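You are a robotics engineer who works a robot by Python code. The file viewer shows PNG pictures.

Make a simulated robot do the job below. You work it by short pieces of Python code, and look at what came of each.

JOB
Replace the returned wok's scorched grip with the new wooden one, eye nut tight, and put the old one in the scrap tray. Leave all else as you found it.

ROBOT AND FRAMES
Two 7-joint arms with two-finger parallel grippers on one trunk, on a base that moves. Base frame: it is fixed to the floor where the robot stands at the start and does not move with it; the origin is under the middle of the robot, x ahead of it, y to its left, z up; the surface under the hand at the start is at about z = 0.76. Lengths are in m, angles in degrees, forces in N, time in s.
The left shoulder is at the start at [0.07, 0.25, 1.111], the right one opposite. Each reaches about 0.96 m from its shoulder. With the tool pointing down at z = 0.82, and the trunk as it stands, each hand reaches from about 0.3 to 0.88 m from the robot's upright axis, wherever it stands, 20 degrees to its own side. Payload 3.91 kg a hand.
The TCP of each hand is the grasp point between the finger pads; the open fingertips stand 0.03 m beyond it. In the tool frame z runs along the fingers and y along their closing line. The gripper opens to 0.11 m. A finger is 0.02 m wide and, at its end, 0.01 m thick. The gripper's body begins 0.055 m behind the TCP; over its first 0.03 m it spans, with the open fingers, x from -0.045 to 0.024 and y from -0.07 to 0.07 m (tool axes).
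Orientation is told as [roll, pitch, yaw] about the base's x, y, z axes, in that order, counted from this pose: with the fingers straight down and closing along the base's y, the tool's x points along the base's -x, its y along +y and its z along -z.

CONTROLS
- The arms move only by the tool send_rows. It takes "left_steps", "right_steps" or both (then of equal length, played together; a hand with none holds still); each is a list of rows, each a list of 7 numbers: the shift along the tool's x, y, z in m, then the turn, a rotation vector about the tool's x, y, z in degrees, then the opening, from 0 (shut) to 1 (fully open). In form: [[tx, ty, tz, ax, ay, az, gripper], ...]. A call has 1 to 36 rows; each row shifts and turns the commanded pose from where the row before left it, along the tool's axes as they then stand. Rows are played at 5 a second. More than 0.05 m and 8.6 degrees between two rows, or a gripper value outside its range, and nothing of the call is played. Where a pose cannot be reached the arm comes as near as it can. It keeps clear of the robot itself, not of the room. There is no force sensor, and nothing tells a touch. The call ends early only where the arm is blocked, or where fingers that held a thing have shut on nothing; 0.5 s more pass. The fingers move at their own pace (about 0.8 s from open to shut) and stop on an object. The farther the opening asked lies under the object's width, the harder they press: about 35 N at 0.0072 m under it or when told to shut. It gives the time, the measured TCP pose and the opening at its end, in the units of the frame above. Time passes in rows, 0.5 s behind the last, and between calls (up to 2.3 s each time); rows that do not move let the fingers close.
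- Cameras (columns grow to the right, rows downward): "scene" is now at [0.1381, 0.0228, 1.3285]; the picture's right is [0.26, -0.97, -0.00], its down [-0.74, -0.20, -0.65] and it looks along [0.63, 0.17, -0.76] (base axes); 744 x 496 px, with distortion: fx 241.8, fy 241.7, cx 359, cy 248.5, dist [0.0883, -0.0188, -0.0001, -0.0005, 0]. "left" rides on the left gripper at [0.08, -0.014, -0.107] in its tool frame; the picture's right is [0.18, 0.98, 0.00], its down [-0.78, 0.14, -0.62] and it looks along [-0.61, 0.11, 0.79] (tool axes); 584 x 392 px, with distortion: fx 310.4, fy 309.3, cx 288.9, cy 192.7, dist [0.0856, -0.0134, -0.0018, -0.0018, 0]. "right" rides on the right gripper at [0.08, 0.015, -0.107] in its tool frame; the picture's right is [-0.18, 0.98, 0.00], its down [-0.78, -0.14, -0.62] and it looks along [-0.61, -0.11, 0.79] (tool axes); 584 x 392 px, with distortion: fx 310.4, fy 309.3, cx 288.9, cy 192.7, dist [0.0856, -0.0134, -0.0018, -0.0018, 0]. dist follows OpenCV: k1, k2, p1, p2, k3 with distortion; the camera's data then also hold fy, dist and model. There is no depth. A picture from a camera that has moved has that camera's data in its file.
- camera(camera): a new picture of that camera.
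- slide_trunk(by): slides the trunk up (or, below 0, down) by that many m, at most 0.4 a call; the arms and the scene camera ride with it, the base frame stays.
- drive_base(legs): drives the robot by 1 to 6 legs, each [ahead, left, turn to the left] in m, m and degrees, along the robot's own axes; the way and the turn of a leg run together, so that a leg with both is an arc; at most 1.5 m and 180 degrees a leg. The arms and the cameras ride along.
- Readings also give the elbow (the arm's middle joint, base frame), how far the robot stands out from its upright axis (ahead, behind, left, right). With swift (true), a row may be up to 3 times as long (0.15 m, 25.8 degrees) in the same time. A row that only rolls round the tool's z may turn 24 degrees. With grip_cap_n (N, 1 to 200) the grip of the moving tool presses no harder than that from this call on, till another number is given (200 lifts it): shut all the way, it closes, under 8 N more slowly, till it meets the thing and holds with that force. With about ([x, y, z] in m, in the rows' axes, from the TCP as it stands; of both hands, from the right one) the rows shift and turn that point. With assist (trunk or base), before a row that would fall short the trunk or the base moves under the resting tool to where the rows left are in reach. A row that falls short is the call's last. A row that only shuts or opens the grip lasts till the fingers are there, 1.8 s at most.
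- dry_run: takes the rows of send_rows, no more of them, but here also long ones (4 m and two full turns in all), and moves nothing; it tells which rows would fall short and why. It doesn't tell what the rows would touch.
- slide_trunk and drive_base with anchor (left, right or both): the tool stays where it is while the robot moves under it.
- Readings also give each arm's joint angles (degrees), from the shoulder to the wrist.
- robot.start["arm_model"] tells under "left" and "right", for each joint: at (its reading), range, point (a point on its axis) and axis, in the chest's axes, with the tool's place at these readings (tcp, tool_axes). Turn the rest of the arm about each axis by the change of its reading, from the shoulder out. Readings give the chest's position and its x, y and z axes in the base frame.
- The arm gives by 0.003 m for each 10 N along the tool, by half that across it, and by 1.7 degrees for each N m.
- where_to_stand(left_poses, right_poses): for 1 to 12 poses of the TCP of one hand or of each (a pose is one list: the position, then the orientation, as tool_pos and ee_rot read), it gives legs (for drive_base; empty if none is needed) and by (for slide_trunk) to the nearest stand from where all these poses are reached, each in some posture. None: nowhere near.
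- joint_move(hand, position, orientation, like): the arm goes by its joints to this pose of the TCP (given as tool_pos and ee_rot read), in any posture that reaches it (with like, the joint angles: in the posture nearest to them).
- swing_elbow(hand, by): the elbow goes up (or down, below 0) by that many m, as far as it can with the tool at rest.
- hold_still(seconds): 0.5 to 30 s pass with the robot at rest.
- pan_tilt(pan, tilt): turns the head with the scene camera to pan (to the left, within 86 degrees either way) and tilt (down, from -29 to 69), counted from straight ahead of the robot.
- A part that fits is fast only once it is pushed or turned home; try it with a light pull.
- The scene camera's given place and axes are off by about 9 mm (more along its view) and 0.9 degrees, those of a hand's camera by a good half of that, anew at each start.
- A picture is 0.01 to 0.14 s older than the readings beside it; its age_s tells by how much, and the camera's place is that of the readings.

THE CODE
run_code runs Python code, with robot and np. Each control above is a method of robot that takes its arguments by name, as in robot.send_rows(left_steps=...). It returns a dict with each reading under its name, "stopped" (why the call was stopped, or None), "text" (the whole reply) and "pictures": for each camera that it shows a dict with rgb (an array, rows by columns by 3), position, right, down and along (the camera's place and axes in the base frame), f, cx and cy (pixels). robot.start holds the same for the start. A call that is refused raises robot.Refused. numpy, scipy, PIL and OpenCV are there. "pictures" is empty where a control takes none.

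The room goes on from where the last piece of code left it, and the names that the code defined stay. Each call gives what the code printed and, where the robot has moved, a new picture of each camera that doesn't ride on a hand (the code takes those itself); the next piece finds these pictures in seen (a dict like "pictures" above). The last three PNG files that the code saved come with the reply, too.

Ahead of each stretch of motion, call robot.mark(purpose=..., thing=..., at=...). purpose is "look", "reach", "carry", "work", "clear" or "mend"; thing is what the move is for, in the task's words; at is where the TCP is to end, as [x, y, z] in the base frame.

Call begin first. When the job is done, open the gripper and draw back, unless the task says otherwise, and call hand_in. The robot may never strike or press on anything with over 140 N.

Request:
begin()

```text
The code runs in /workdir/runs/start0.
time_s: 0.0
left_tool_pos: [0.5691, 0.3223, 1.0561]
left_ee_rot: [0.0, 0.1, 0.1]
left_width: 0.1102
left_joint angles: [82.6, 52.5, -59.2, 101.7, 90.4, -115.2, 48.1]
left_elbow: [0.3261, 0.556, 1.0881]
right_tool_pos: [0.4687, -0.1771, 1.0437]
right_ee_rot: [0.0, 0.1, 0.0]
right_width: 0.11
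right_joint angles: [81.5, 41.3, -58.8, 120.2, -82.6, 115.2, -101.2]
right_elbow: [0.38, -0.5046, 1.0752]
trunk travel left (down, up): [-0.546, 0.394]
robot x, y, heading: [0.0008, 0.0059, -0.1]
stands out: [0.627, 0.29, 0.642, 0.583]
chest position: [0.0046, 0.0, 1.1107]
chest axes: [[1.0, 0.0, -0.0038], [0.0, 1.0, -0.0004], [0.0038, 0.0004, 1.0]]
head pan, tilt: [15.0, 49.4]
at 0 s; pictures: scene
```

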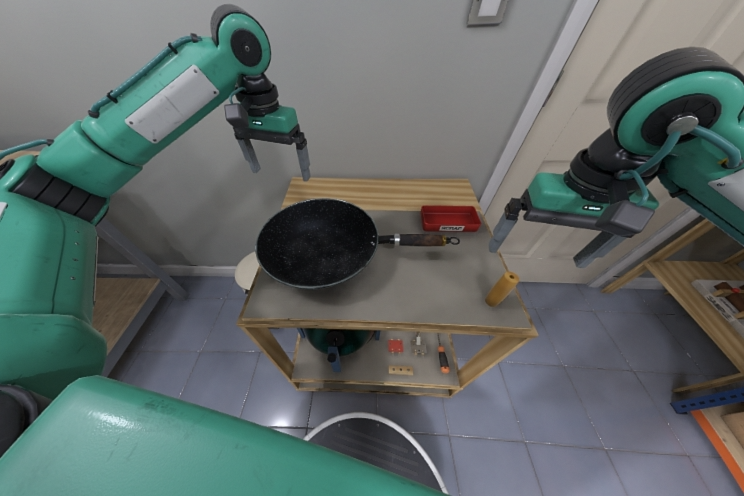

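```python
import numpy as np, cv2
from PIL import Image
print(robot.start.keys())
for k,v in robot.start.items():
    if k not in('pictures',): print(k, v)
def grab(cam):
    r=robot.camera(camera=cam)
    return r['pictures'][cam]
S=grab('scene'); L=grab('left'); R=grab('right')
print({k:v for k,v in S.items() if k!='rgb'})
print({k:v for k,v in R.items() if k!='rgb'})
def save(p,name,box=None,s=1):
    im=Image.fromarray(p['rgb'] if isinstance(p,dict) else p)
    if box: im=im.crop(box)
    im=im.resize((int(im.width*s),int(im.height*s)),Image.LANCZOS)
    im.save(name)
save(S,'s.png',(230,160,560,400),4)
save(L,'l.png',None,2);save(R,'r.png',None,2)
```

```text
dict_keys(['stopped', 'text', 'time_s', 'left_tool_pos', 'left_ee_rot', 'left_width', 'left_joint angles', 'left_elbow', 'right_tool_pos', 'right_ee_rot', 'right_width', 'right_joint angles', 'right_elbow', 'trunk travel left (down, up)', 'robot x, y, heading', 'stands out', 'chest position', 'chest axes', 'head pan, tilt', 'pictures', 'arm_model'])
stopped None
text time_s: 0.0
left_tool_pos: [0.5691, 0.3223, 1.0561]
left_ee_rot: [0.0, 0.1, 0.1]
left_width: 0.1102
left_joint angles: [82.6, 52.5, -59.2, 101.7, 90.4, -115.2, 48.1]
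left_elbow: [0.3261, 0.556, 1.0881]
right_tool_pos: [0.4687, -0.1771, 1.0437]
right_ee_rot: [0.0, 0.1, 0.0]
right_width: 0.11
right_joint angles: [81.5, 41.3, -58.8, 120.2, -82.6, 115.2, -101.2]
right_elbow: [0.38, -0.5046, 1.0752]
trunk travel left (down, up): [-0.546, 0.394]
robot x, y, heading: [0.0008, 0.0059, -0.1]
stands out: [0.627, 0.29, 0.642, 0.583]
chest position: [0.0046, 0.0, 1.1107]
chest axes: [[1.0, 0.0, -0.0038], [0.0, 1.0, -0.0004], [0.0038, 0.0004, 1.0]]
head pan, tilt: [15.0, 49.4]
time_s 0.0
left_tool_pos [0.5691, 0.3223, 1.0561]
left_ee_rot [0.0, 0.1, 0.1]
left_width 0.1102
left_joint angles [82.6, 52.5, -59.2, 101.7, 90.4, -115.2, 48.1]
left_elbow [0.3261, 0.556, 1.0881]
right_tool_pos [0.4687, -0.1771, 1.0437]
right_ee_rot [0.0, 0.1, 0.0]
right_width 0.11
right_joint angles [81.5, 41.3, -58.8, 120.2, -82.6, 115.2, -101.2]
right_elbow [0.38, -0.5046, 1.0752]
trunk travel left (down, up) [-0.546, 0.394]
robot x, y, heading [0.0008, 0.0059, -0.1]
stands out [0.627, 0.29, 0.642, 0.583]
chest position [0.0046, 0.0, 1.1107]
chest axes [[1.0, 0.0, -0.0038], [0.0, 1.0, -0.0004], [0.0038, 0.0004, 1.0]]
head pan, tilt [15.0, 49.4]
arm_model {'left': {'at': [82.62, 52.53, -59.17, 101.73, 90.43, -115.23, 48.05], 'range': [[-66.0, 170.0], [-23.0, 147.0], [-147.0, 147.0], [2.0, 144.0], [-164.0, 164.0], [-115.0, 115.0], [-172.0, 172.0]], 'point': [[0.0657, 0.1739, 0.0007], [0.0657, 0.2495, 0.0007], [0.1382, 0.3448, -0.0084], [0.322, 0.5565, -0.021], [0.4081, 0.4903, 0.0301], [0.5595, 0.321, 0.1383], [0.5599, 0.321, 0.0833]], 'axis': [[0.0, -1.0, -0.0004], [0.1246, -0.0004, 0.9922], [-0.6037, -0.7937, 0.0755], [0.2967, -0.3115, -0.9028], [-0.6018, 0.673, -0.43], [-0.7437, -0.6685, -0.0054], [-0.0067, -0.0006, 1.0]], 'slides': [False, False, False, False, False, False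, False], 'tcp': [0.5608, 0.3211, -0.0517], 'tool_axes': [[-1.0, -0.0001, -0.0067], [-0.0001, 1.0, 0.0006], [0.0067, 0.0006, -1.0]]}, 'right': {'at': [81.49, 41.31, -58.82, 120.25, -82.58, 115.2, -101.2], 'range': [[-66.0, 170.0], [-23.0, 147.0], [-147.0, 147.0], [2.0, 144.0], [-164.0, 164.0], [-115.0, 115.0], [-172.0, 172.0]], 'point': [[0.0657, -0.1749, 0.0005], [0.0657, -0.2505, 0.0005], [0.1549, -0.3297, -0.0126], [0.3757, -0.5016, -0.0343], [0.4154, -0.4015, 0.0187], [0.4589, -0.1782, 0.1262], [0.4593, -0.1782, 0.0712]], 'axis': [[0.0, -1.0, -0.0004], [-0.1442, 0.0004, -0.9895], [0.7433, -0.6601, -0.1086], [-0.2148, -0.3893, 0.8957], [0.1729, 0.8875, 0.4271], [-0.9809, 0.1942, -0.0066], [0.0068, 0.0002, -1.0]], 'slides': [False, False, False, False, False, False, False], 'tcp': [0.4602, -0.1782, -0.0638], 'tool_axes': [[-1.0, 0.0001, -0.0068], [0.0001, 1.0, 0.0002], [0.0068, 0.0002, -1.0]]}}
{'position': array([0.1381, 0.0228, 1.3285]), 'right': array([ 2.595e-01, -9.657e-01, -6.000e-04]), 'down': array([-0.7354, -0.1972, -0.6483]), 'along': array([ 0.626 ,  0.1687, -0.7614]), 'f': 241.8, 'cx': 359.0, 'cy': 248.5, 'fy': 241.7, 'dist': array([ 0.0883, -0.0188, -0.0001, -0.0005,  0.    ]), 'model': 'radial', 'age_s': 0.03}
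{'position': array([ 0.3887, -0.1634,  1.1509]), 'right': array([ 0.1772,  0.9842, -0.001 ]), 'down': array([ 0.776 , -0.139 ,  0.6151]), 'along': array([ 0.6052, -0.1097, -0.7884]), 'f': 310.4, 'cx': 288.9, 'cy': 192.7, 'fy': 309.3, 'dist': array([ 0.0856, -0.0134, -0.0018, -0.0018,  0.    ]), 'model': 'radial', 'age_s': 0.032}
at 0 s; pictures: s.png, l.png, r.png
```

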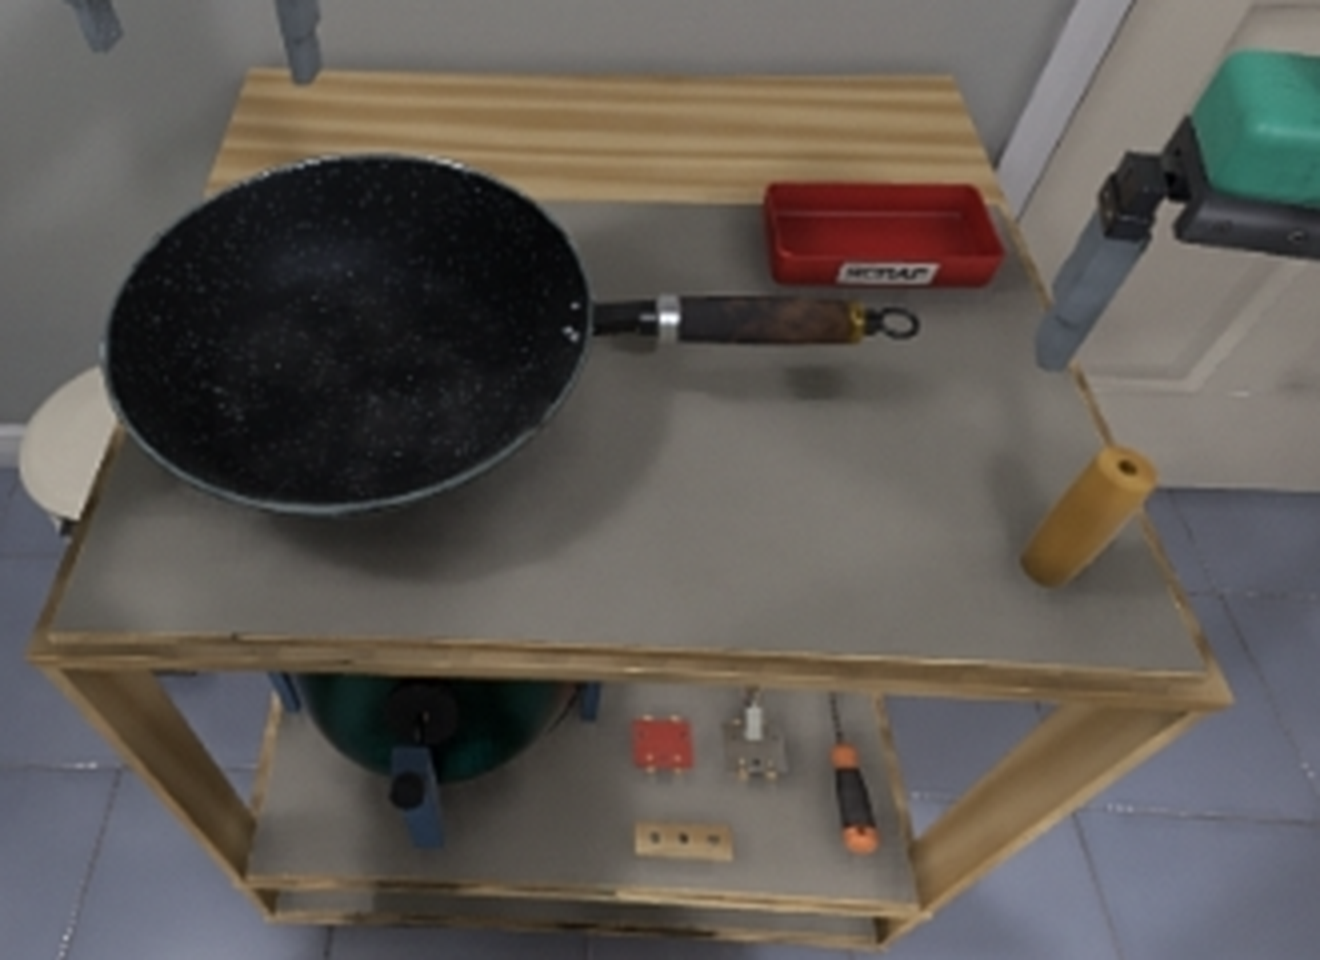

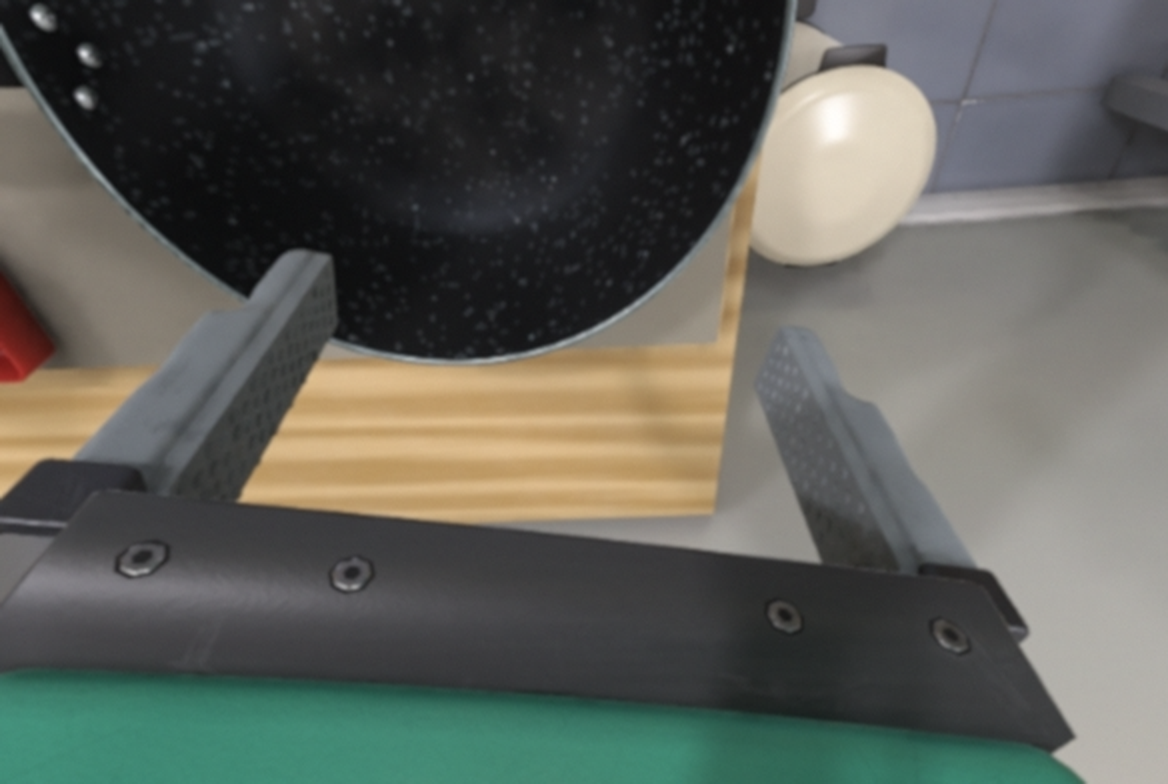

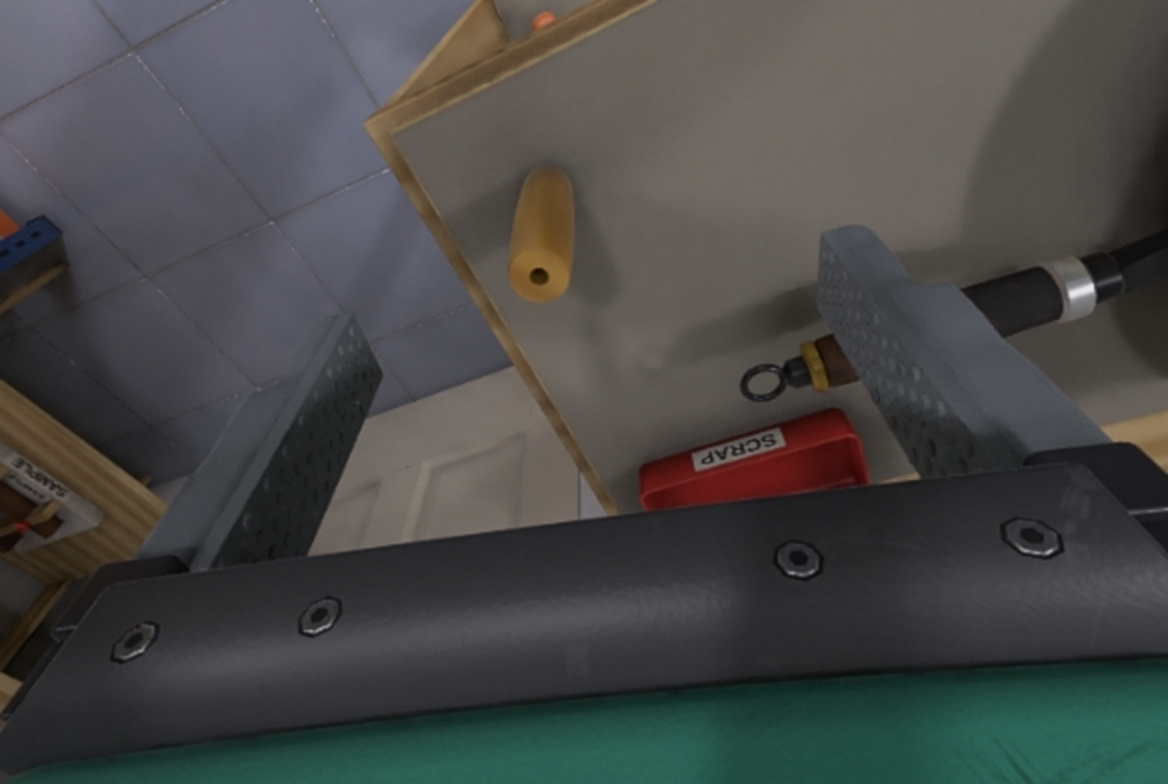

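```python
save(S,'s.png',(365,215,475,265),12)
save(R,'r.png',(350,100,584,230),6)
save(R,'l.png',(230,70,320,170),10)
```

```text
at 0 s; pictures: s.png, r.png, l.png
```

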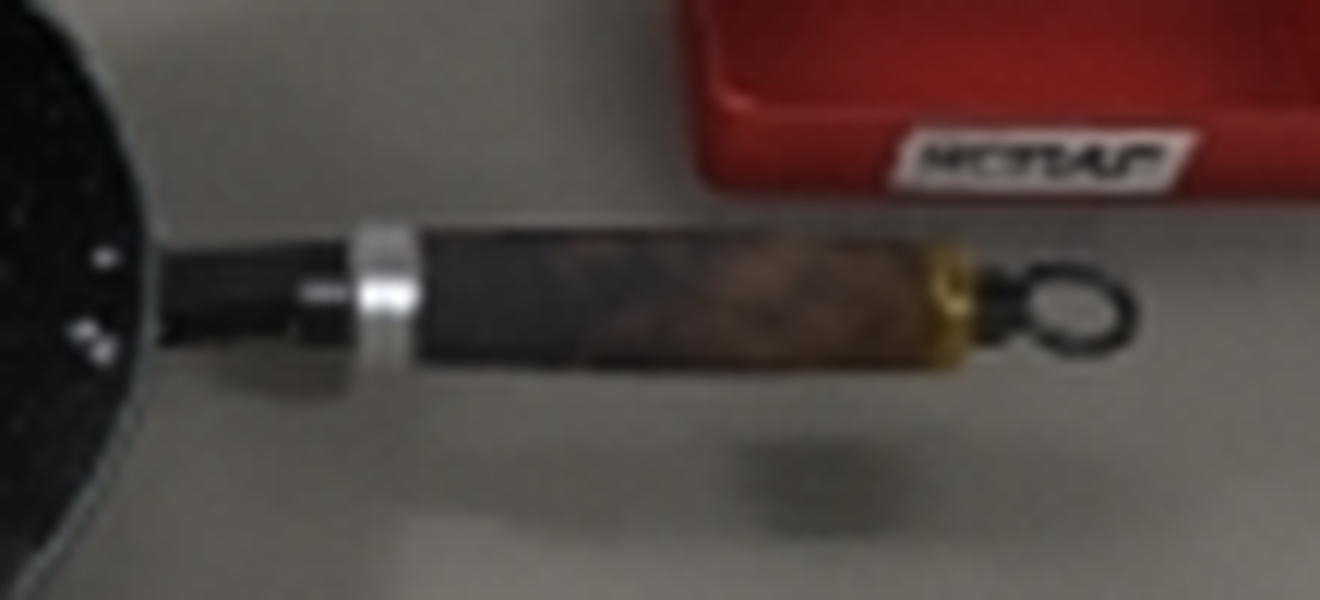

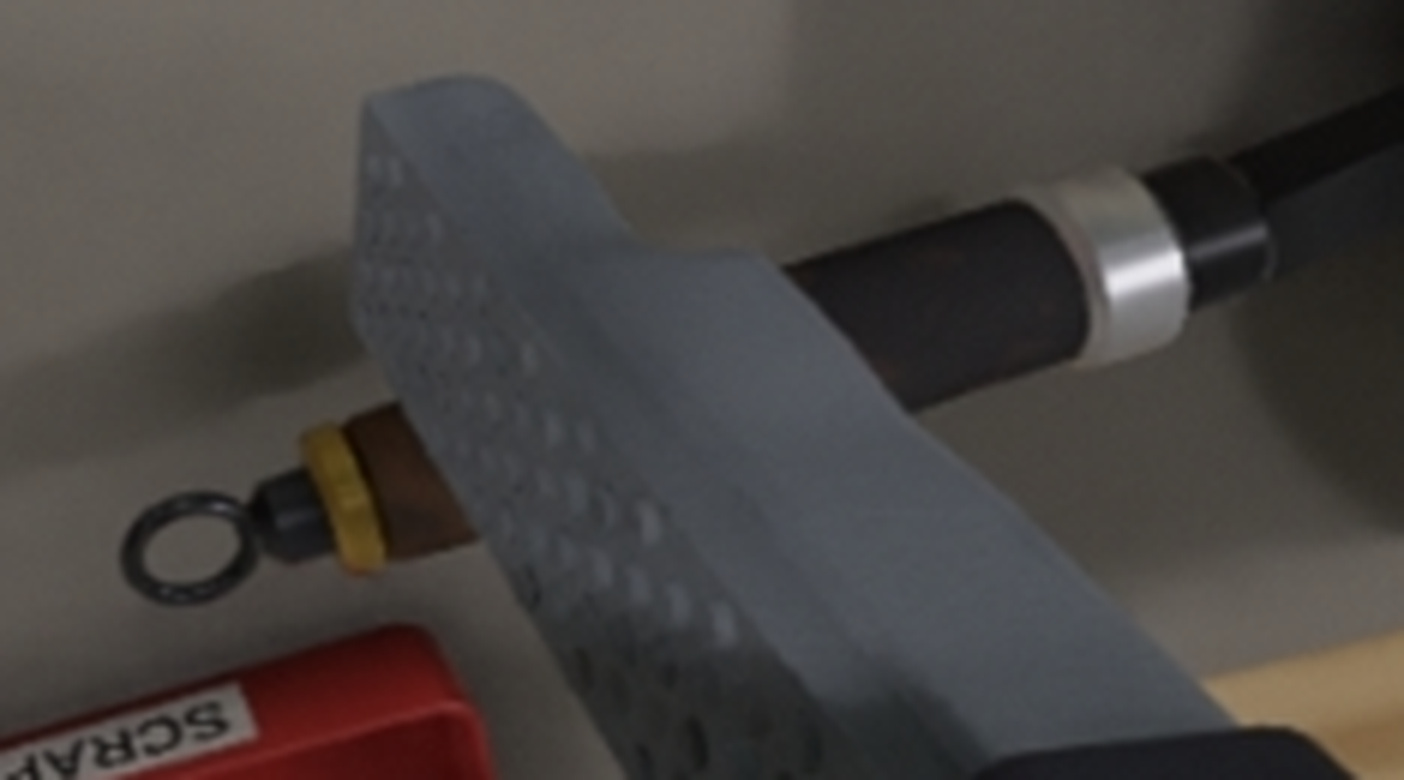

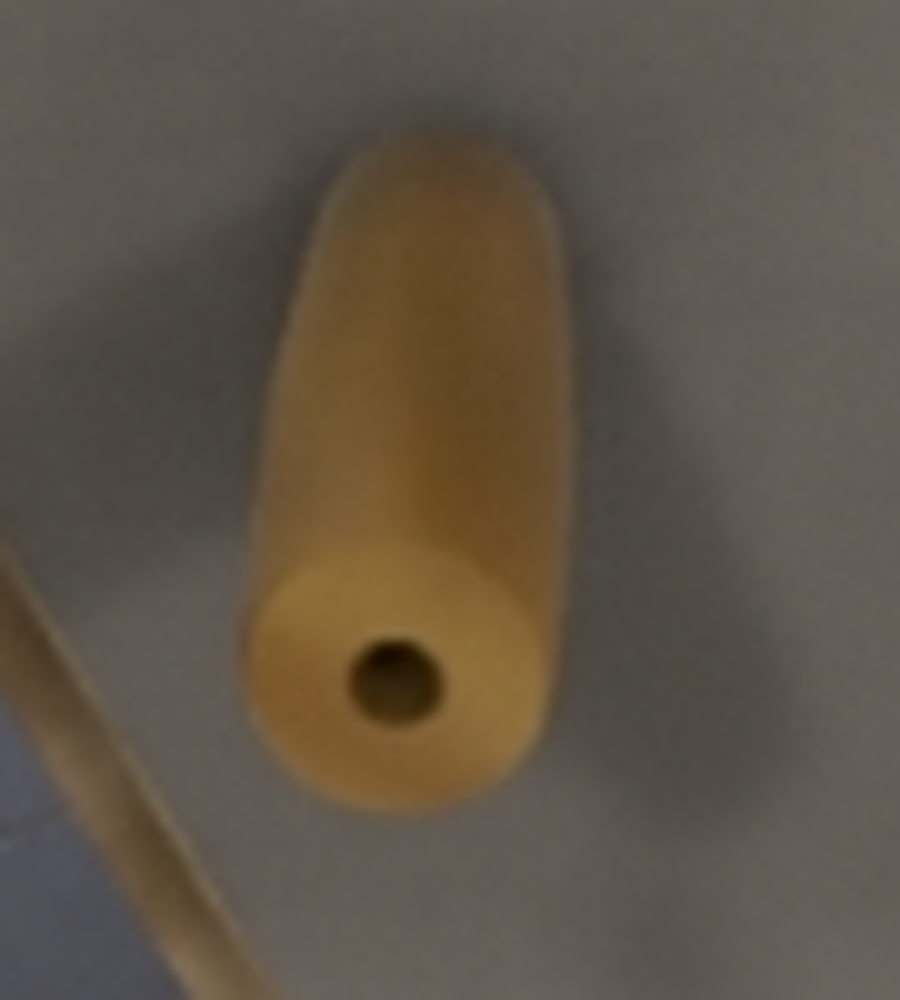

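```python
from scipy.spatial.transform import Rotation as Rot
np.set_printoptions(precision=4,suppress=True,linewidth=160)
def Kof(p): return np.array([[p['f'],0,p['cx']],[0,p.get('fy',p['f']),p['cy']],[0,0,1]])
def Rof(p):
    M=np.stack([p['right'],p['down'],p['along']],1)
    u,s,vt=np.linalg.svd(M); return u@vt
def ray(p,uv):
    n=cv2.undistortPointsIter(np.array([[uv]],float),Kof(p),np.array(p['dist'],float),None,None,(3,50,1e-9))[0,0]
    d=Rof(p)@np.array([n[0],n[1],1]); return np.array(p['position']),d/np.linalg.norm(d)
def proj(p,X):
    X=np.atleast_2d(X).astype(float); Xc=(X-p['position'])@Rof(p)
    uv,_=cv2.projectPoints(Xc,np.zeros(3),np.zeros(3),Kof(p),np.array(p['dist'],float)); return uv[:,0]
def onz(p,uv,z):
    o,d=ray(p,uv); return o+d*(z-o[2])/d[2]
def tri(*obs):
    A=np.zeros((3,3));b=np.zeros(3);rs=[ray(p,uv) for p,uv in obs]
    for o,d in rs:
        M=np.eye(3)-np.outer(d,d);A+=M;b+=M@o
    X=np.linalg.solve(A,b)
    return X,[round(float(np.linalg.norm(np.cross(X-o,d))),4) for o,d in rs]
def c(box,s,x,y): return (box[0]+x/s-0.5,box[1]+y/s-0.5)
bs=(365,215);br=(350,100);bl=(230,70)
S0,R0,L0=S,R,L
print('eye',tri((S,c(bs,12,1078,308)),(R,c(br,6,190,548))))
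print('cap',tri((S,c(bs,12,948,305)),(R,c(br,6,342,498))))
print('ferrule',tri((S,c(bs,12,386,297)),(R,c(br,6,1105,265))))
print('newtop',tri((S,c((230,160),4,1128,466)),(R,c(bl,10,396,683))))
print('table corner',tri((S,c((230,160),4,1204,673)),(R,c((0,0),2,392,134))))
print('tray corner',tri((S,c((230,160),4,1000,255)),(R,c((0,0),2,644,495))))
for uv in [(1204,673),(50,632),(990,205)]:
    print(onz(S,c((230,160),4,*uv),0.76))
print(onz(R,c((0,0),2,392,134),0.76))
print('rivet',tri((S,c(bs,12,105,256)),(L,c((0,0),2,85,98))))
print('rivet',tri((S,c(bs,12,100,348)),(L,c((0,0),2,43,18))))
```

```text
eye (array([ 0.6134, -0.1012,  0.8692]), [0.006, 0.006])
cap (array([ 0.6056, -0.0747,  0.8707]), [0.0058, 0.0058])
ferrule (array([0.5793, 0.0407, 0.8698]), [0.0066, 0.0066])
newtop (array([ 0.5196, -0.2112,  0.8835]), [0.0062, 0.0062])
table corner (array([ 0.4794, -0.2992,  0.7555]), [0.005, 0.005])
tray corner (array([ 0.7319, -0.1782,  0.8365]), [0.0052, 0.0052])
[ 0.4744 -0.3012  0.76  ]
[0.3185 0.3666 0.76  ]
[ 0.8783 -0.2029  0.76  ]
[ 0.481  -0.2933  0.76  ]
rivet (array([0.6041, 0.1027, 0.8381]), [0.0065, 0.0065])
rivet (array([0.5739, 0.0971, 0.8397]), [0.0062, 0.0062])
at 0 s; pictures: none, as the robot has not moved
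```

```python
AM=robot.start['arm_model']
R00=np.diag([-1.,1,-1])
def rpy2R(e): return Rot.from_euler('xyz',e,degrees=True).as_matrix()@R00
def R2rpy(Rm): return Rot.from_matrix(Rm@R00.T).as_euler('xyz',degrees=True)
state=dict(robot.start)
def fk(hand,q,st=None,full=False):
    st=st or state; m=AM[hand]
    Rm=np.eye(3);t=np.zeros(3);pts=[]
    for i in range(7):
        a=np.array(m['axis'][i]);a=a/np.linalg.norm(a);p=np.array(m['point'][i])
        pts.append(Rm@p+t)
        Ri=Rot.from_rotvec(a*np.radians(q[i]-m['at'][i])).as_matrix()
        t=Rm@(p-Ri@p)+t;Rm=Rm@Ri
    C=np.array(st['chest axes']).T;cp=np.array(st['chest position'])
    P=C@(Rm@np.array(m['tcp'])+t)+cp;T=C@Rm@np.array(m['tool_axes']).T
    if full: return P,T,[C@p+cp for p in pts]
    return P,T
print(fk('right',state['right_joint angles'],full=True))
from scipy.optimize import least_squares
def ik(hand,P,T,q0):
    rg=np.array(AM[hand]['range']);q0=np.clip(q0,rg[:,0]+.01,rg[:,1]-.01)
    def f(q):
        p,t=fk(hand,q); return np.r_[(p-P)*1000,Rot.from_matrix(t@T.T).as_rotvec()*300,(q-q0)*0.02]
    r=least_squares(f,q0,bounds=(rg[:,0],rg[:,1])); return r.x,np.linalg.norm(r.fun[:6])
h=np.array([0.6134-0.5793,-0.1012-0.0407,0]);h/=np.linalg.norm(h)
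Z=np.array([0,0,1.])
def Taxis(phi,h_=None):
    # phi: camera (tool x) angle: 0 far side, 90 up, 180 near side
    h_=h if h_ is None else h_
    n=np.cross(Z,h_);n/=np.linalg.norm(n);u=np.cross(h_,n)
    x=n*np.cos(np.radians(phi))+u*np.sin(np.radians(phi));z=-h_
    return np.stack([x,np.cross(z,x),z],1)
E=np.array([0.6134,-0.1012,0.8692])
q=np.array(state['right_joint angles'])
from scipy.spatial.transform import Slerp
P0=np.array(state['right_tool_pos']);T0=rpy2R(state['right_ee_rot'])
sl=Slerp([0,1],Rot.from_matrix([T0,Taxis(90)]))
for s in np.linspace(0,1,8):
    q,e=ik('right',P0+(E+0.08*h+0.05*Z-P0)*s,sl(s).as_matrix(),q);print(q.round(0),round(e,2))
for phi in (90,45,0,-30,45,90,135,180):
    q,e=ik('right',E+0.015*h,Taxis(phi),q);print(phi,q.round(0),round(e,2),fk('right',q,full=True)[2][3])
n=np.cross(Z,h)
def hc(X): return np.array([(X-E)@h,(X-E)@n,X[2]])
for nm,uv,z in [('fl bot',(778,285),.76),('fr bot',(990,288),.76),('fl top',(772,252),.80),('fr top',(1003,257),.80),('bl top',(766,184),.8),('br top',(968,186),.8),('newbase',(1047,563),.76)]:
    X=onz(S,c((230,160),4,*uv),z);print(nm,X,hc(X))
for nm,uv,z in [('fl bot',(842,408),.76),('fr bot',(641,465),.76),('fl top',(862,433),.80),('fr top',(641,497),.80),('newbase',(547,190),.76)]:
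    X=onz(R,c((0,0),2,*uv),z);print(nm,X,hc(X))
save(S,'s.png',(470,120,700,290),6)
save(S,'l.png',(200,60,330,190),8)
```

```text
(array([ 0.4649, -0.1782,  1.0454]), array([[-1.    ,  0.0009,  0.0034],
       [ 0.0009,  1.    ,  0.0002],
       [-0.0034,  0.0002, -1.    ]]), [array([ 0.0703, -0.1749,  1.111 ]), array([ 0.0703, -0.2505,  1.1111]), array([ 0.1595, -0.3297,  1.0977]), array([ 0.3802, -0.5016,  1.0752]), array([ 0.4202, -0.4015,  1.1281]), array([ 0.4642, -0.1782,  1.2354]), array([ 0.4644, -0.1782,  1.1804])])
[  82.   41.  -59.  119.  -83.  115. -102.] 0.0
[  77.   42.  -57.  111.  -77.  110. -100.] 0.0
[ 72.  42. -56. 103. -71. 106. -98.] 0.0
[ 67.  42. -54.  96. -64. 102. -96.] 0.0
[ 63.  42. -52.  89. -57.  98. -94.] 0.0
[ 58.  40. -50.  82. -50.  93. -91.] 0.0
[ 53.  39. -47.  77. -43.  89. -89.] 0.0
[ 48.  37. -44.  72. -37.  83. -86.] 0.0
90 [ 44.  32. -47.  74. -40.  77. -89.] 0.0 [ 0.3228 -0.451   0.8735]
45 [ 49.  35. -56.  74. -32.  74. -48.] 0.0 [ 0.3316 -0.467   0.8983]
0 [ 54.  37. -66.  74. -24.  72.  -8.] 0.0 [ 0.3414 -0.479   0.9248]
-30 [ 58.  39. -73.  74. -19.  70.  19.] 0.0 [ 0.3483 -0.4846  0.9428]
45 [ 49.  35. -57.  74. -32.  74. -48.] 0.01 [ 0.3323 -0.468   0.9002]
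90 [ 45.  33. -48.  74. -39.  77. -89.] 0.0 [ 0.3238 -0.4532  0.8765]
135 [  41.   29.  -40.   74.  -46.   80. -131.] 0.0 [ 0.3167 -0.4357  0.8554]
180 [  38.   25.  -31.   74.  -53.   84. -172.] 0.01 [ 0.3098 -0.412   0.8337]
fl bot [ 0.7342 -0.0368  0.76  ] [-0.0344  0.1325  0.76  ]
fr bot [ 0.7733 -0.1994  0.76  ] [0.1328 0.1325 0.76  ]
fl top [ 0.7277 -0.0247  0.8   ] [-0.0477  0.129   0.8   ]
fr top [ 0.7657 -0.1943  0.8   ] [0.1261 0.1263 0.8   ]
bl top [ 0.8092 -0.0117  0.8   ] [-0.0413  0.2113  0.8   ]
br top [ 0.8466 -0.1709  0.8   ] [0.1222 0.2105 0.8   ]
newbase [ 0.5253 -0.2226  0.76  ] [ 0.0975 -0.1141  0.76  ]
fl bot [ 0.7485 -0.0118  0.76  ] [-0.0553  0.1523  0.76  ]
fr bot [ 0.7857 -0.1793  0.76  ] [0.1162 0.1493 0.76  ]
fl top [ 0.7395 -0.0111  0.8   ] [-0.0581  0.1436  0.8   ]
fr top [ 0.7823 -0.1821  0.8   ] [0.1181 0.1454 0.8   ]
newbase [ 0.529  -0.2095  0.76  ] [ 0.0856 -0.1073  0.76  ]
at 0 s; pictures: s.png, l.png
```

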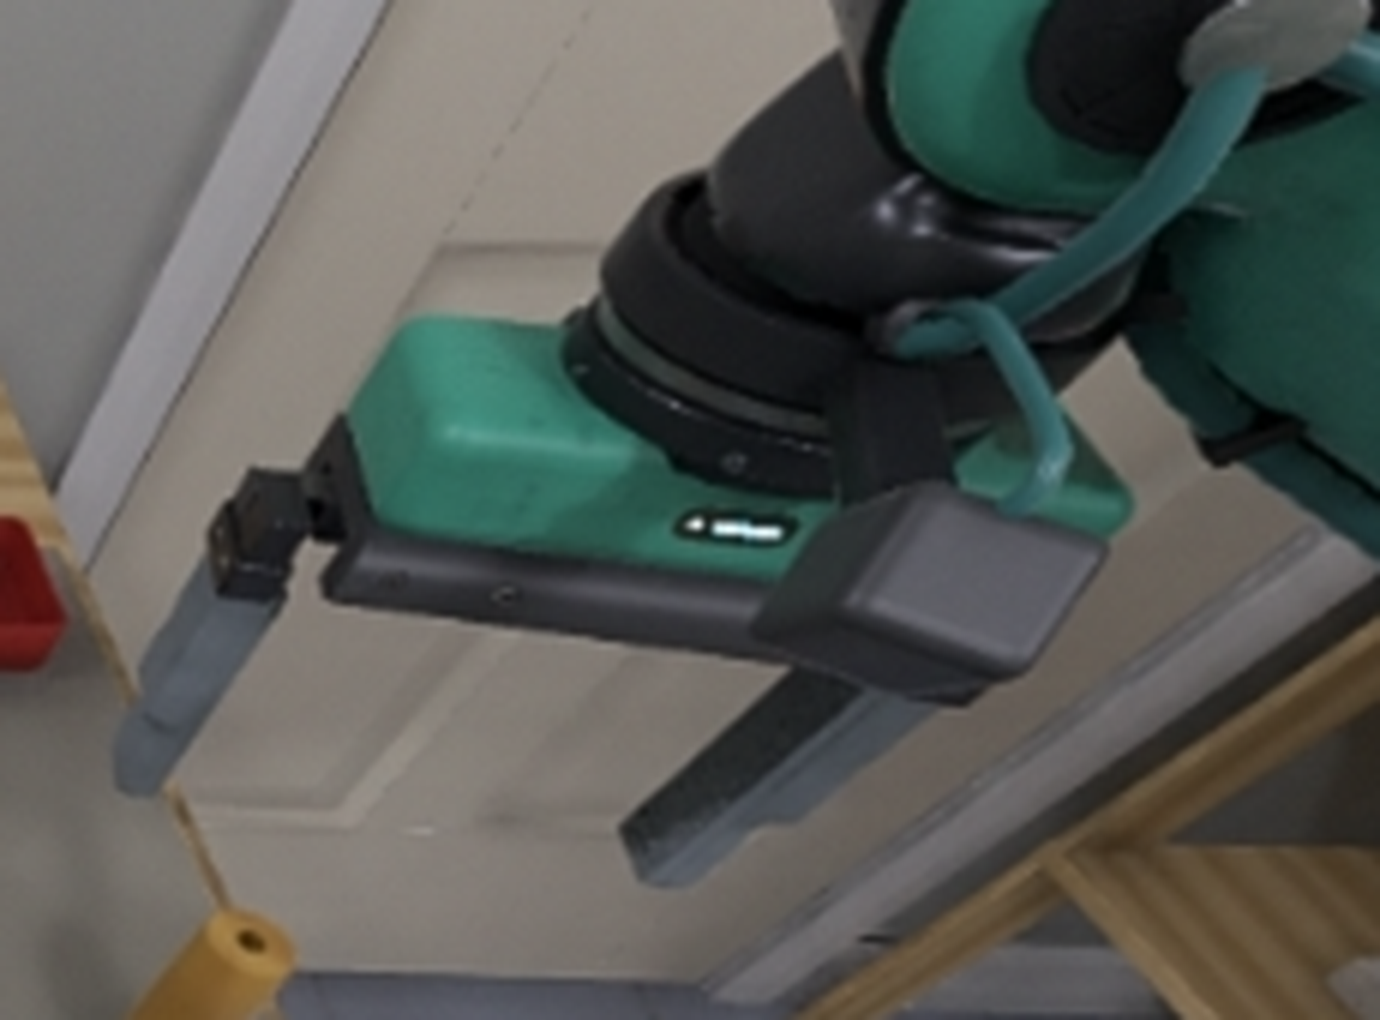

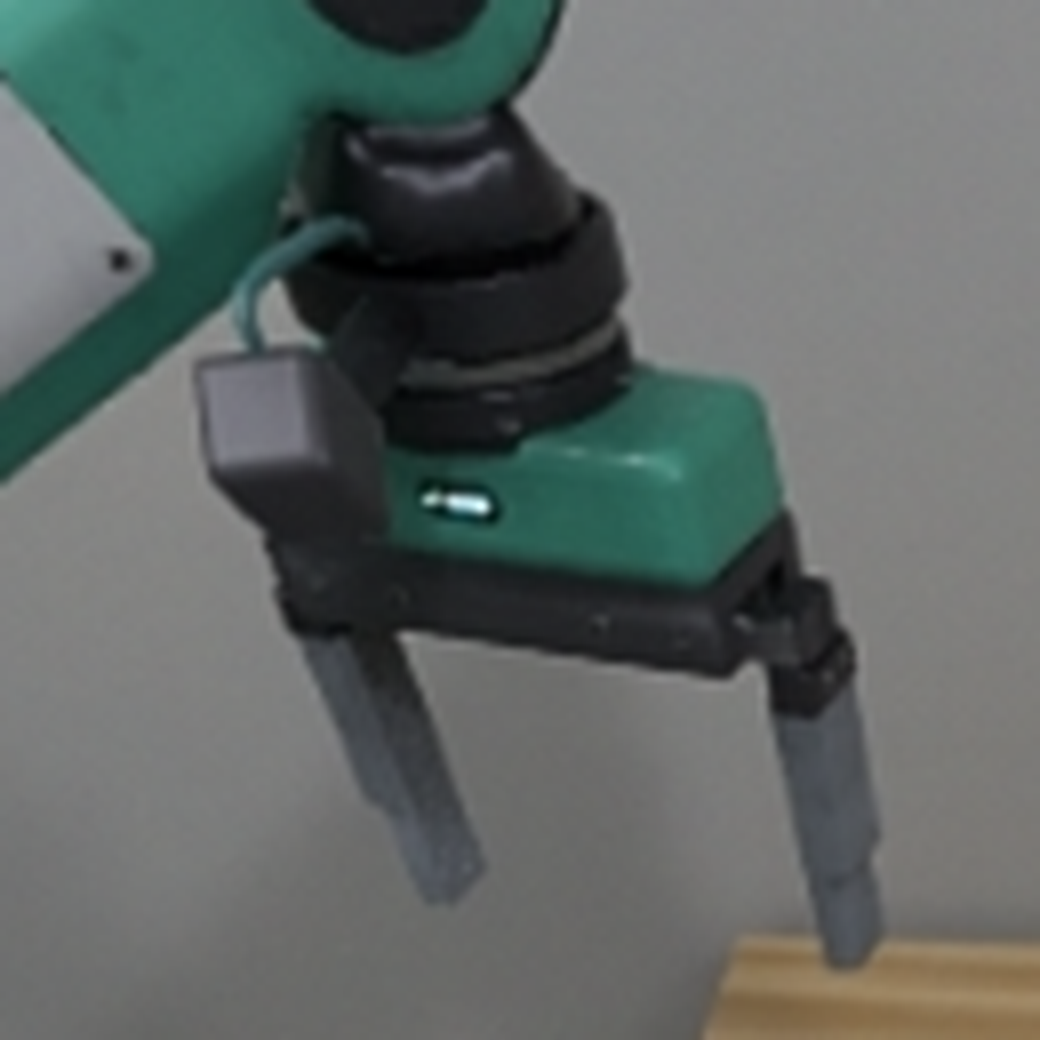

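```python
cmd={hd:[np.array(state[hd+'_tool_pos']),rpy2R(state[hd+'_ee_rot']),1.0] for hd in('left','right')}
def meas(hd,st=None):
    st=st or state
    return np.array(st[hd+'_tool_pos']),rpy2R(st[hd+'_ee_rot'])
def ang(A,B): return np.degrees(np.linalg.norm(Rot.from_matrix(A.T@B).as_rotvec()))
def seg(a,b,n=None,dl=0.035,da=7.5):
    if n is None: n=max(1,int(np.ceil(max(np.linalg.norm(b[0]-a[0])/dl,ang(a[1],b[1])/da))))
    rv=Rot.from_matrix(a[1].T@b[1]).as_rotvec()
    return [[a[0]+(b[0]-a[0])*s,a[1]@Rot.from_rotvec(rv*s).as_matrix(),a[2]+(b[2]-a[2])*s] for s in np.arange(1,n+1)/n]
def rows_of(hd,poses):
    P,T,_=cmd[hd];rows=[]
    for p,t,g in poses:
        rv=Rot.from_matrix(T.T@t).as_rotvec(degrees=True);d=T.T@(p-P)
        rows.append([round(float(x),6) for x in d]+[round(float(x),4) for x in rv]+[float(np.clip(g,0,1))]);P,T=p,t
    return rows
def report(r,hands=('left','right')):
    print('t',r.get('time_s'),'stopped',r['stopped'],'chest',r.get('chest position'))
    for hd in hands:
        p,t=meas(hd)
        print(hd,p,state[hd+'_ee_rot'],'w',state[hd+'_width'],'err(tool,mm)',(cmd[hd][1].T@(p-cmd[hd][0])*1000).round(1),Rot.from_matrix(cmd[hd][1].T@t).as_rotvec(degrees=True).round(2),'q',state[hd+'_joint angles'],'elb',state[hd+'_elbow'])
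def play(left=None,right=None,dry=False,quiet=False,**kw):
    a={}
    if left: a['left_steps']=rows_of('left',left)
    if right: a['right_steps']=rows_of('right',right)
    if dry:
        r=robot.dry_run(**a);print(r['text']);return r
    r=robot.send_rows(**a,**kw);state.update({k:v for k,v in r.items() if k!='pictures'})
    if left: cmd['left']=list(left[-1])
    if right: cmd['right']=list(right[-1])
    if r['stopped']: print(r['text'])
    if not quiet: report(r)
    return r
pics=[]
def shot(cam):
    r=robot.camera(camera=cam);p=dict(r['pictures'][cam]);p['cam']=cam;p['st']={k:v for k,v in state.items() if k not in('pictures','arm_model','text')}
    pics.append(p);return p
for p,cam in((S0,'scene'),(L0,'left'),(R0,'right')):
    p['cam']=cam;p['st']={k:v for k,v in state.items() if k not in('pictures','arm_model','text')};pics.append(p)
def Ttilt(t,h_=None):
    h_=h if h_ is None else h_
    z=-Z*np.cos(np.radians(t))+h_*np.sin(np.radians(t));x=-h_*np.cos(np.radians(t))-Z*np.sin(np.radians(t))
    return np.stack([x,np.cross(z,x),z],1)
N0=E-0.178*h;N0[2]=0.862
TL=Ttilt(25)
Lpre=[N0-TL[:,2]*0.10,TL,0.6]
Rpre=[E+0.11*h+0.04*Z,Taxis(90),0.5]
pl=seg(cmd['left'],Lpre,16);pr=seg(cmd['right'],Rpre,16)
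print(Lpre[0],Rpre[0],ang(cmd['right'][1],Rpre[1]))
r=play(pl,pr,dry=True)
print(proj(S0,N0))
```

```text
[0.5619 0.113  0.9526] [ 0.6391 -0.2082  0.9092] 112.46347649458917
every row is in reach
[[383.9451 238.5202]]
at 0 s; pictures: scene
```

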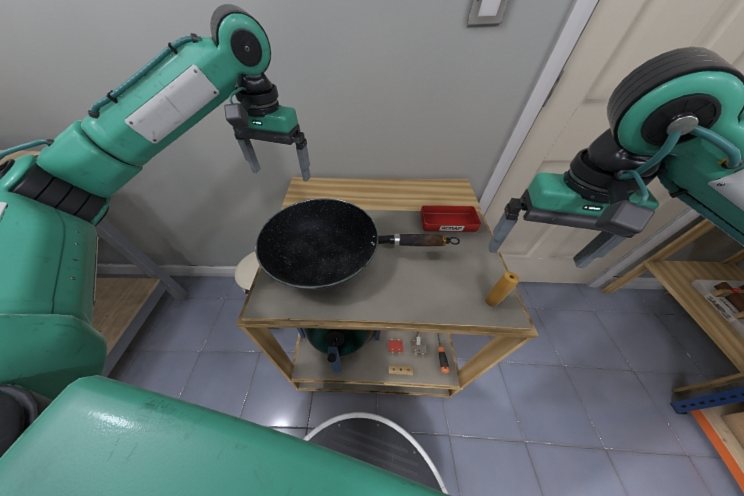

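```python
robot.mark(purpose='reach',thing="eye nut (right hand) and wok's neck (left hand)",at=[float(x) for x in E+0.02*h])
r=play(pl[:9],pr[:9])
S1,L1,R1=shot('scene'),shot('left'),shot('right')
save(L1,'l.png',None,2);save(R1,'r.png',None,2)
```

```text
t 2.3 stopped None chest [0.0054, 0.0014, 1.1132]
left [0.5657 0.2016 0.9963] [-4.3, -14.1, -42.2] w 0.0848 err(tool,mm) [-2.  -1.6  2.3] [-0.07  0.02  0.25] q [82.1, 49.7, -69.0, 110.8, 90.0, -90.9, 17.6] elb [0.3422, 0.5425, 1.0835]
right [ 0.563  -0.1946  0.9673] [24.6, 48.5, -24.7] w 0.0792 err(tool,mm) [ 0.4 -1.3  1.1] [ 0.06 -0.06 -0.01] q [70.5, 46.7, -64.6, 88.6, -51.0, 93.1, -99.9] elb [0.3426, -0.529, 1.0257]
at 2 s; pictures: scene, l.png, r.png
```

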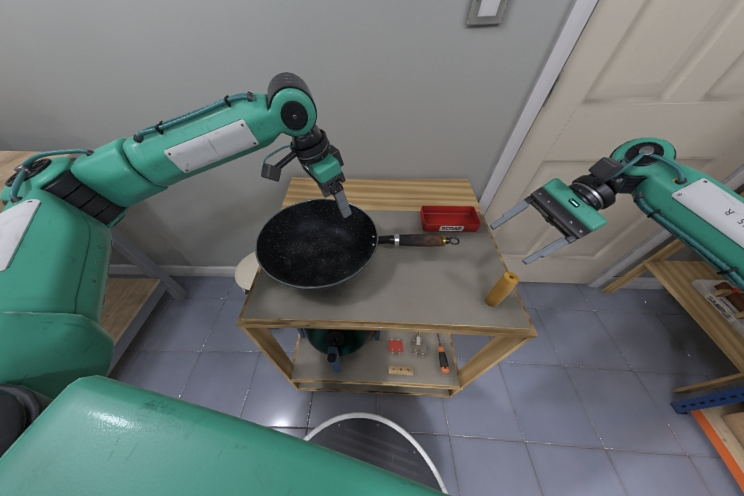

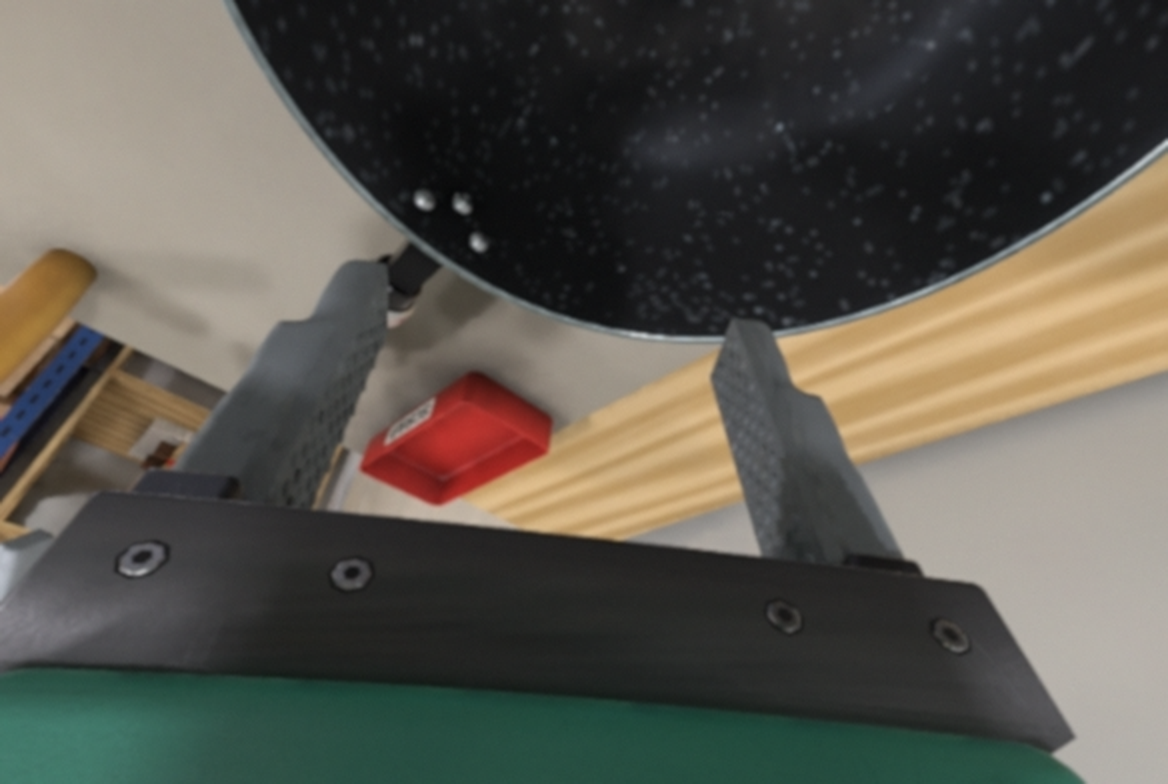

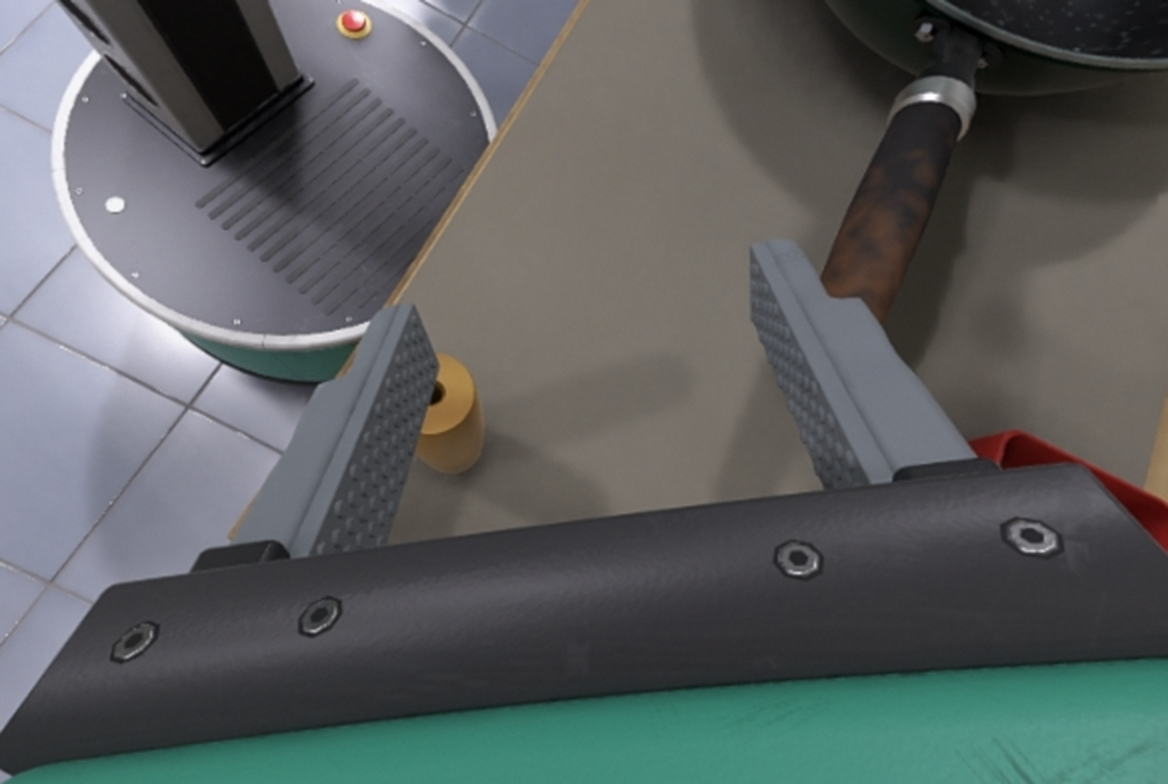

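```python
r=robot.camera(camera='right');print(r['text'],r.keys())
r=play(pl[9:],pr[9:]);print(r['text'])
S2,L2,R2=shot('scene'),shot('left'),shot('right')
save(L2,'l.png',None,2);save(R2,'r.png',None,2)
for p in pics:
    if p['cam']!='scene':
        P,T=meas(p['cam'],p['st']);print(p['cam'],T.T@(p['position']-P),Rot.from_matrix(T.T@Rof(p)).as_rotvec(degrees=True))
```

```text
taken dict_keys(['stopped', 'text', 'taken', 'pictures'])
t 4.8 stopped None chest [0.0052, 0.0013, 1.1129]
left [0.5618 0.1126 0.95  ] [0.1, -25.0, -76.7] w 0.0657 err(tool,mm) [ 0.8 -0.2  2.5] [-0.01 -0.    0.19] q [75.9, 43.0, -70.0, 110.6, 88.5, -78.5, -11.6] elb [0.366, 0.5094, 1.0449]
right [ 0.6375 -0.2084  0.9101] [-30.1, 89.9, -106.5] w 0.0549 err(tool,mm) [ 0.9 -1.6  0.1] [ 0.09 -0.09  0.05] q [55.3, 42.5, -59.2, 69.4, -24.9, 82.8, -93.8] elb [0.3279, -0.5074, 0.9448]
time_s: 4.8
left_tool_pos: [0.5618, 0.1126, 0.95]
left_ee_rot: [0.1, -25.0, -76.7]
left_width: 0.0657
left_joint angles: [75.9, 43.0, -70.0, 110.6, 88.5, -78.5, -11.6]
left_elbow: [0.366, 0.5094, 1.0449]
right_tool_pos: [0.6375, -0.2084, 0.9101]
right_ee_rot: [-30.1, 89.9, -106.5]
right_width: 0.0549
right_joint angles: [55.3, 42.5, -59.2, 69.4, -24.9, 82.8, -93.8]
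right_elbow: [0.3279, -0.5074, 0.9448]
left joints allow a turn about the tool's z of: [160.0, -180.0]
right joints allow a turn about the tool's z of: [300.0, -90.0]
trunk travel left (down, up): [-0.546, 0.394]
robot x, y, heading: [0.0008, 0.0059, -0.1]
stands out: [0.732, 0.29, 0.587, 0.59]
chest position: [0.0052, 0.0013, 1.1129]
chest axes: [[1.0, 0.0, -0.0041], [0.0, 1.0, 0.0003], [0.0041, -0.0003, 1.0]]
head pan, tilt: [15.0, 49.4]
left [ 0.0813 -0.0139 -0.1058] [-31.5694 -26.4834  76.6975]
right [ 0.0802  0.0137 -0.1071] [-27.6726 -33.1658  96.0683]
left [ 0.0803 -0.0148 -0.1064] [-31.8236 -26.2585  76.582 ]
right [ 0.0812  0.0157 -0.1101] [-27.5795 -33.1264  96.2112]
left [ 0.079  -0.0149 -0.1078] [-31.5845 -26.4617  76.6319]
right [ 0.0806  0.0147 -0.1093] [-27.7442 -33.1088  96.2184]
at 5 s; pictures: scene, l.png, r.png
```

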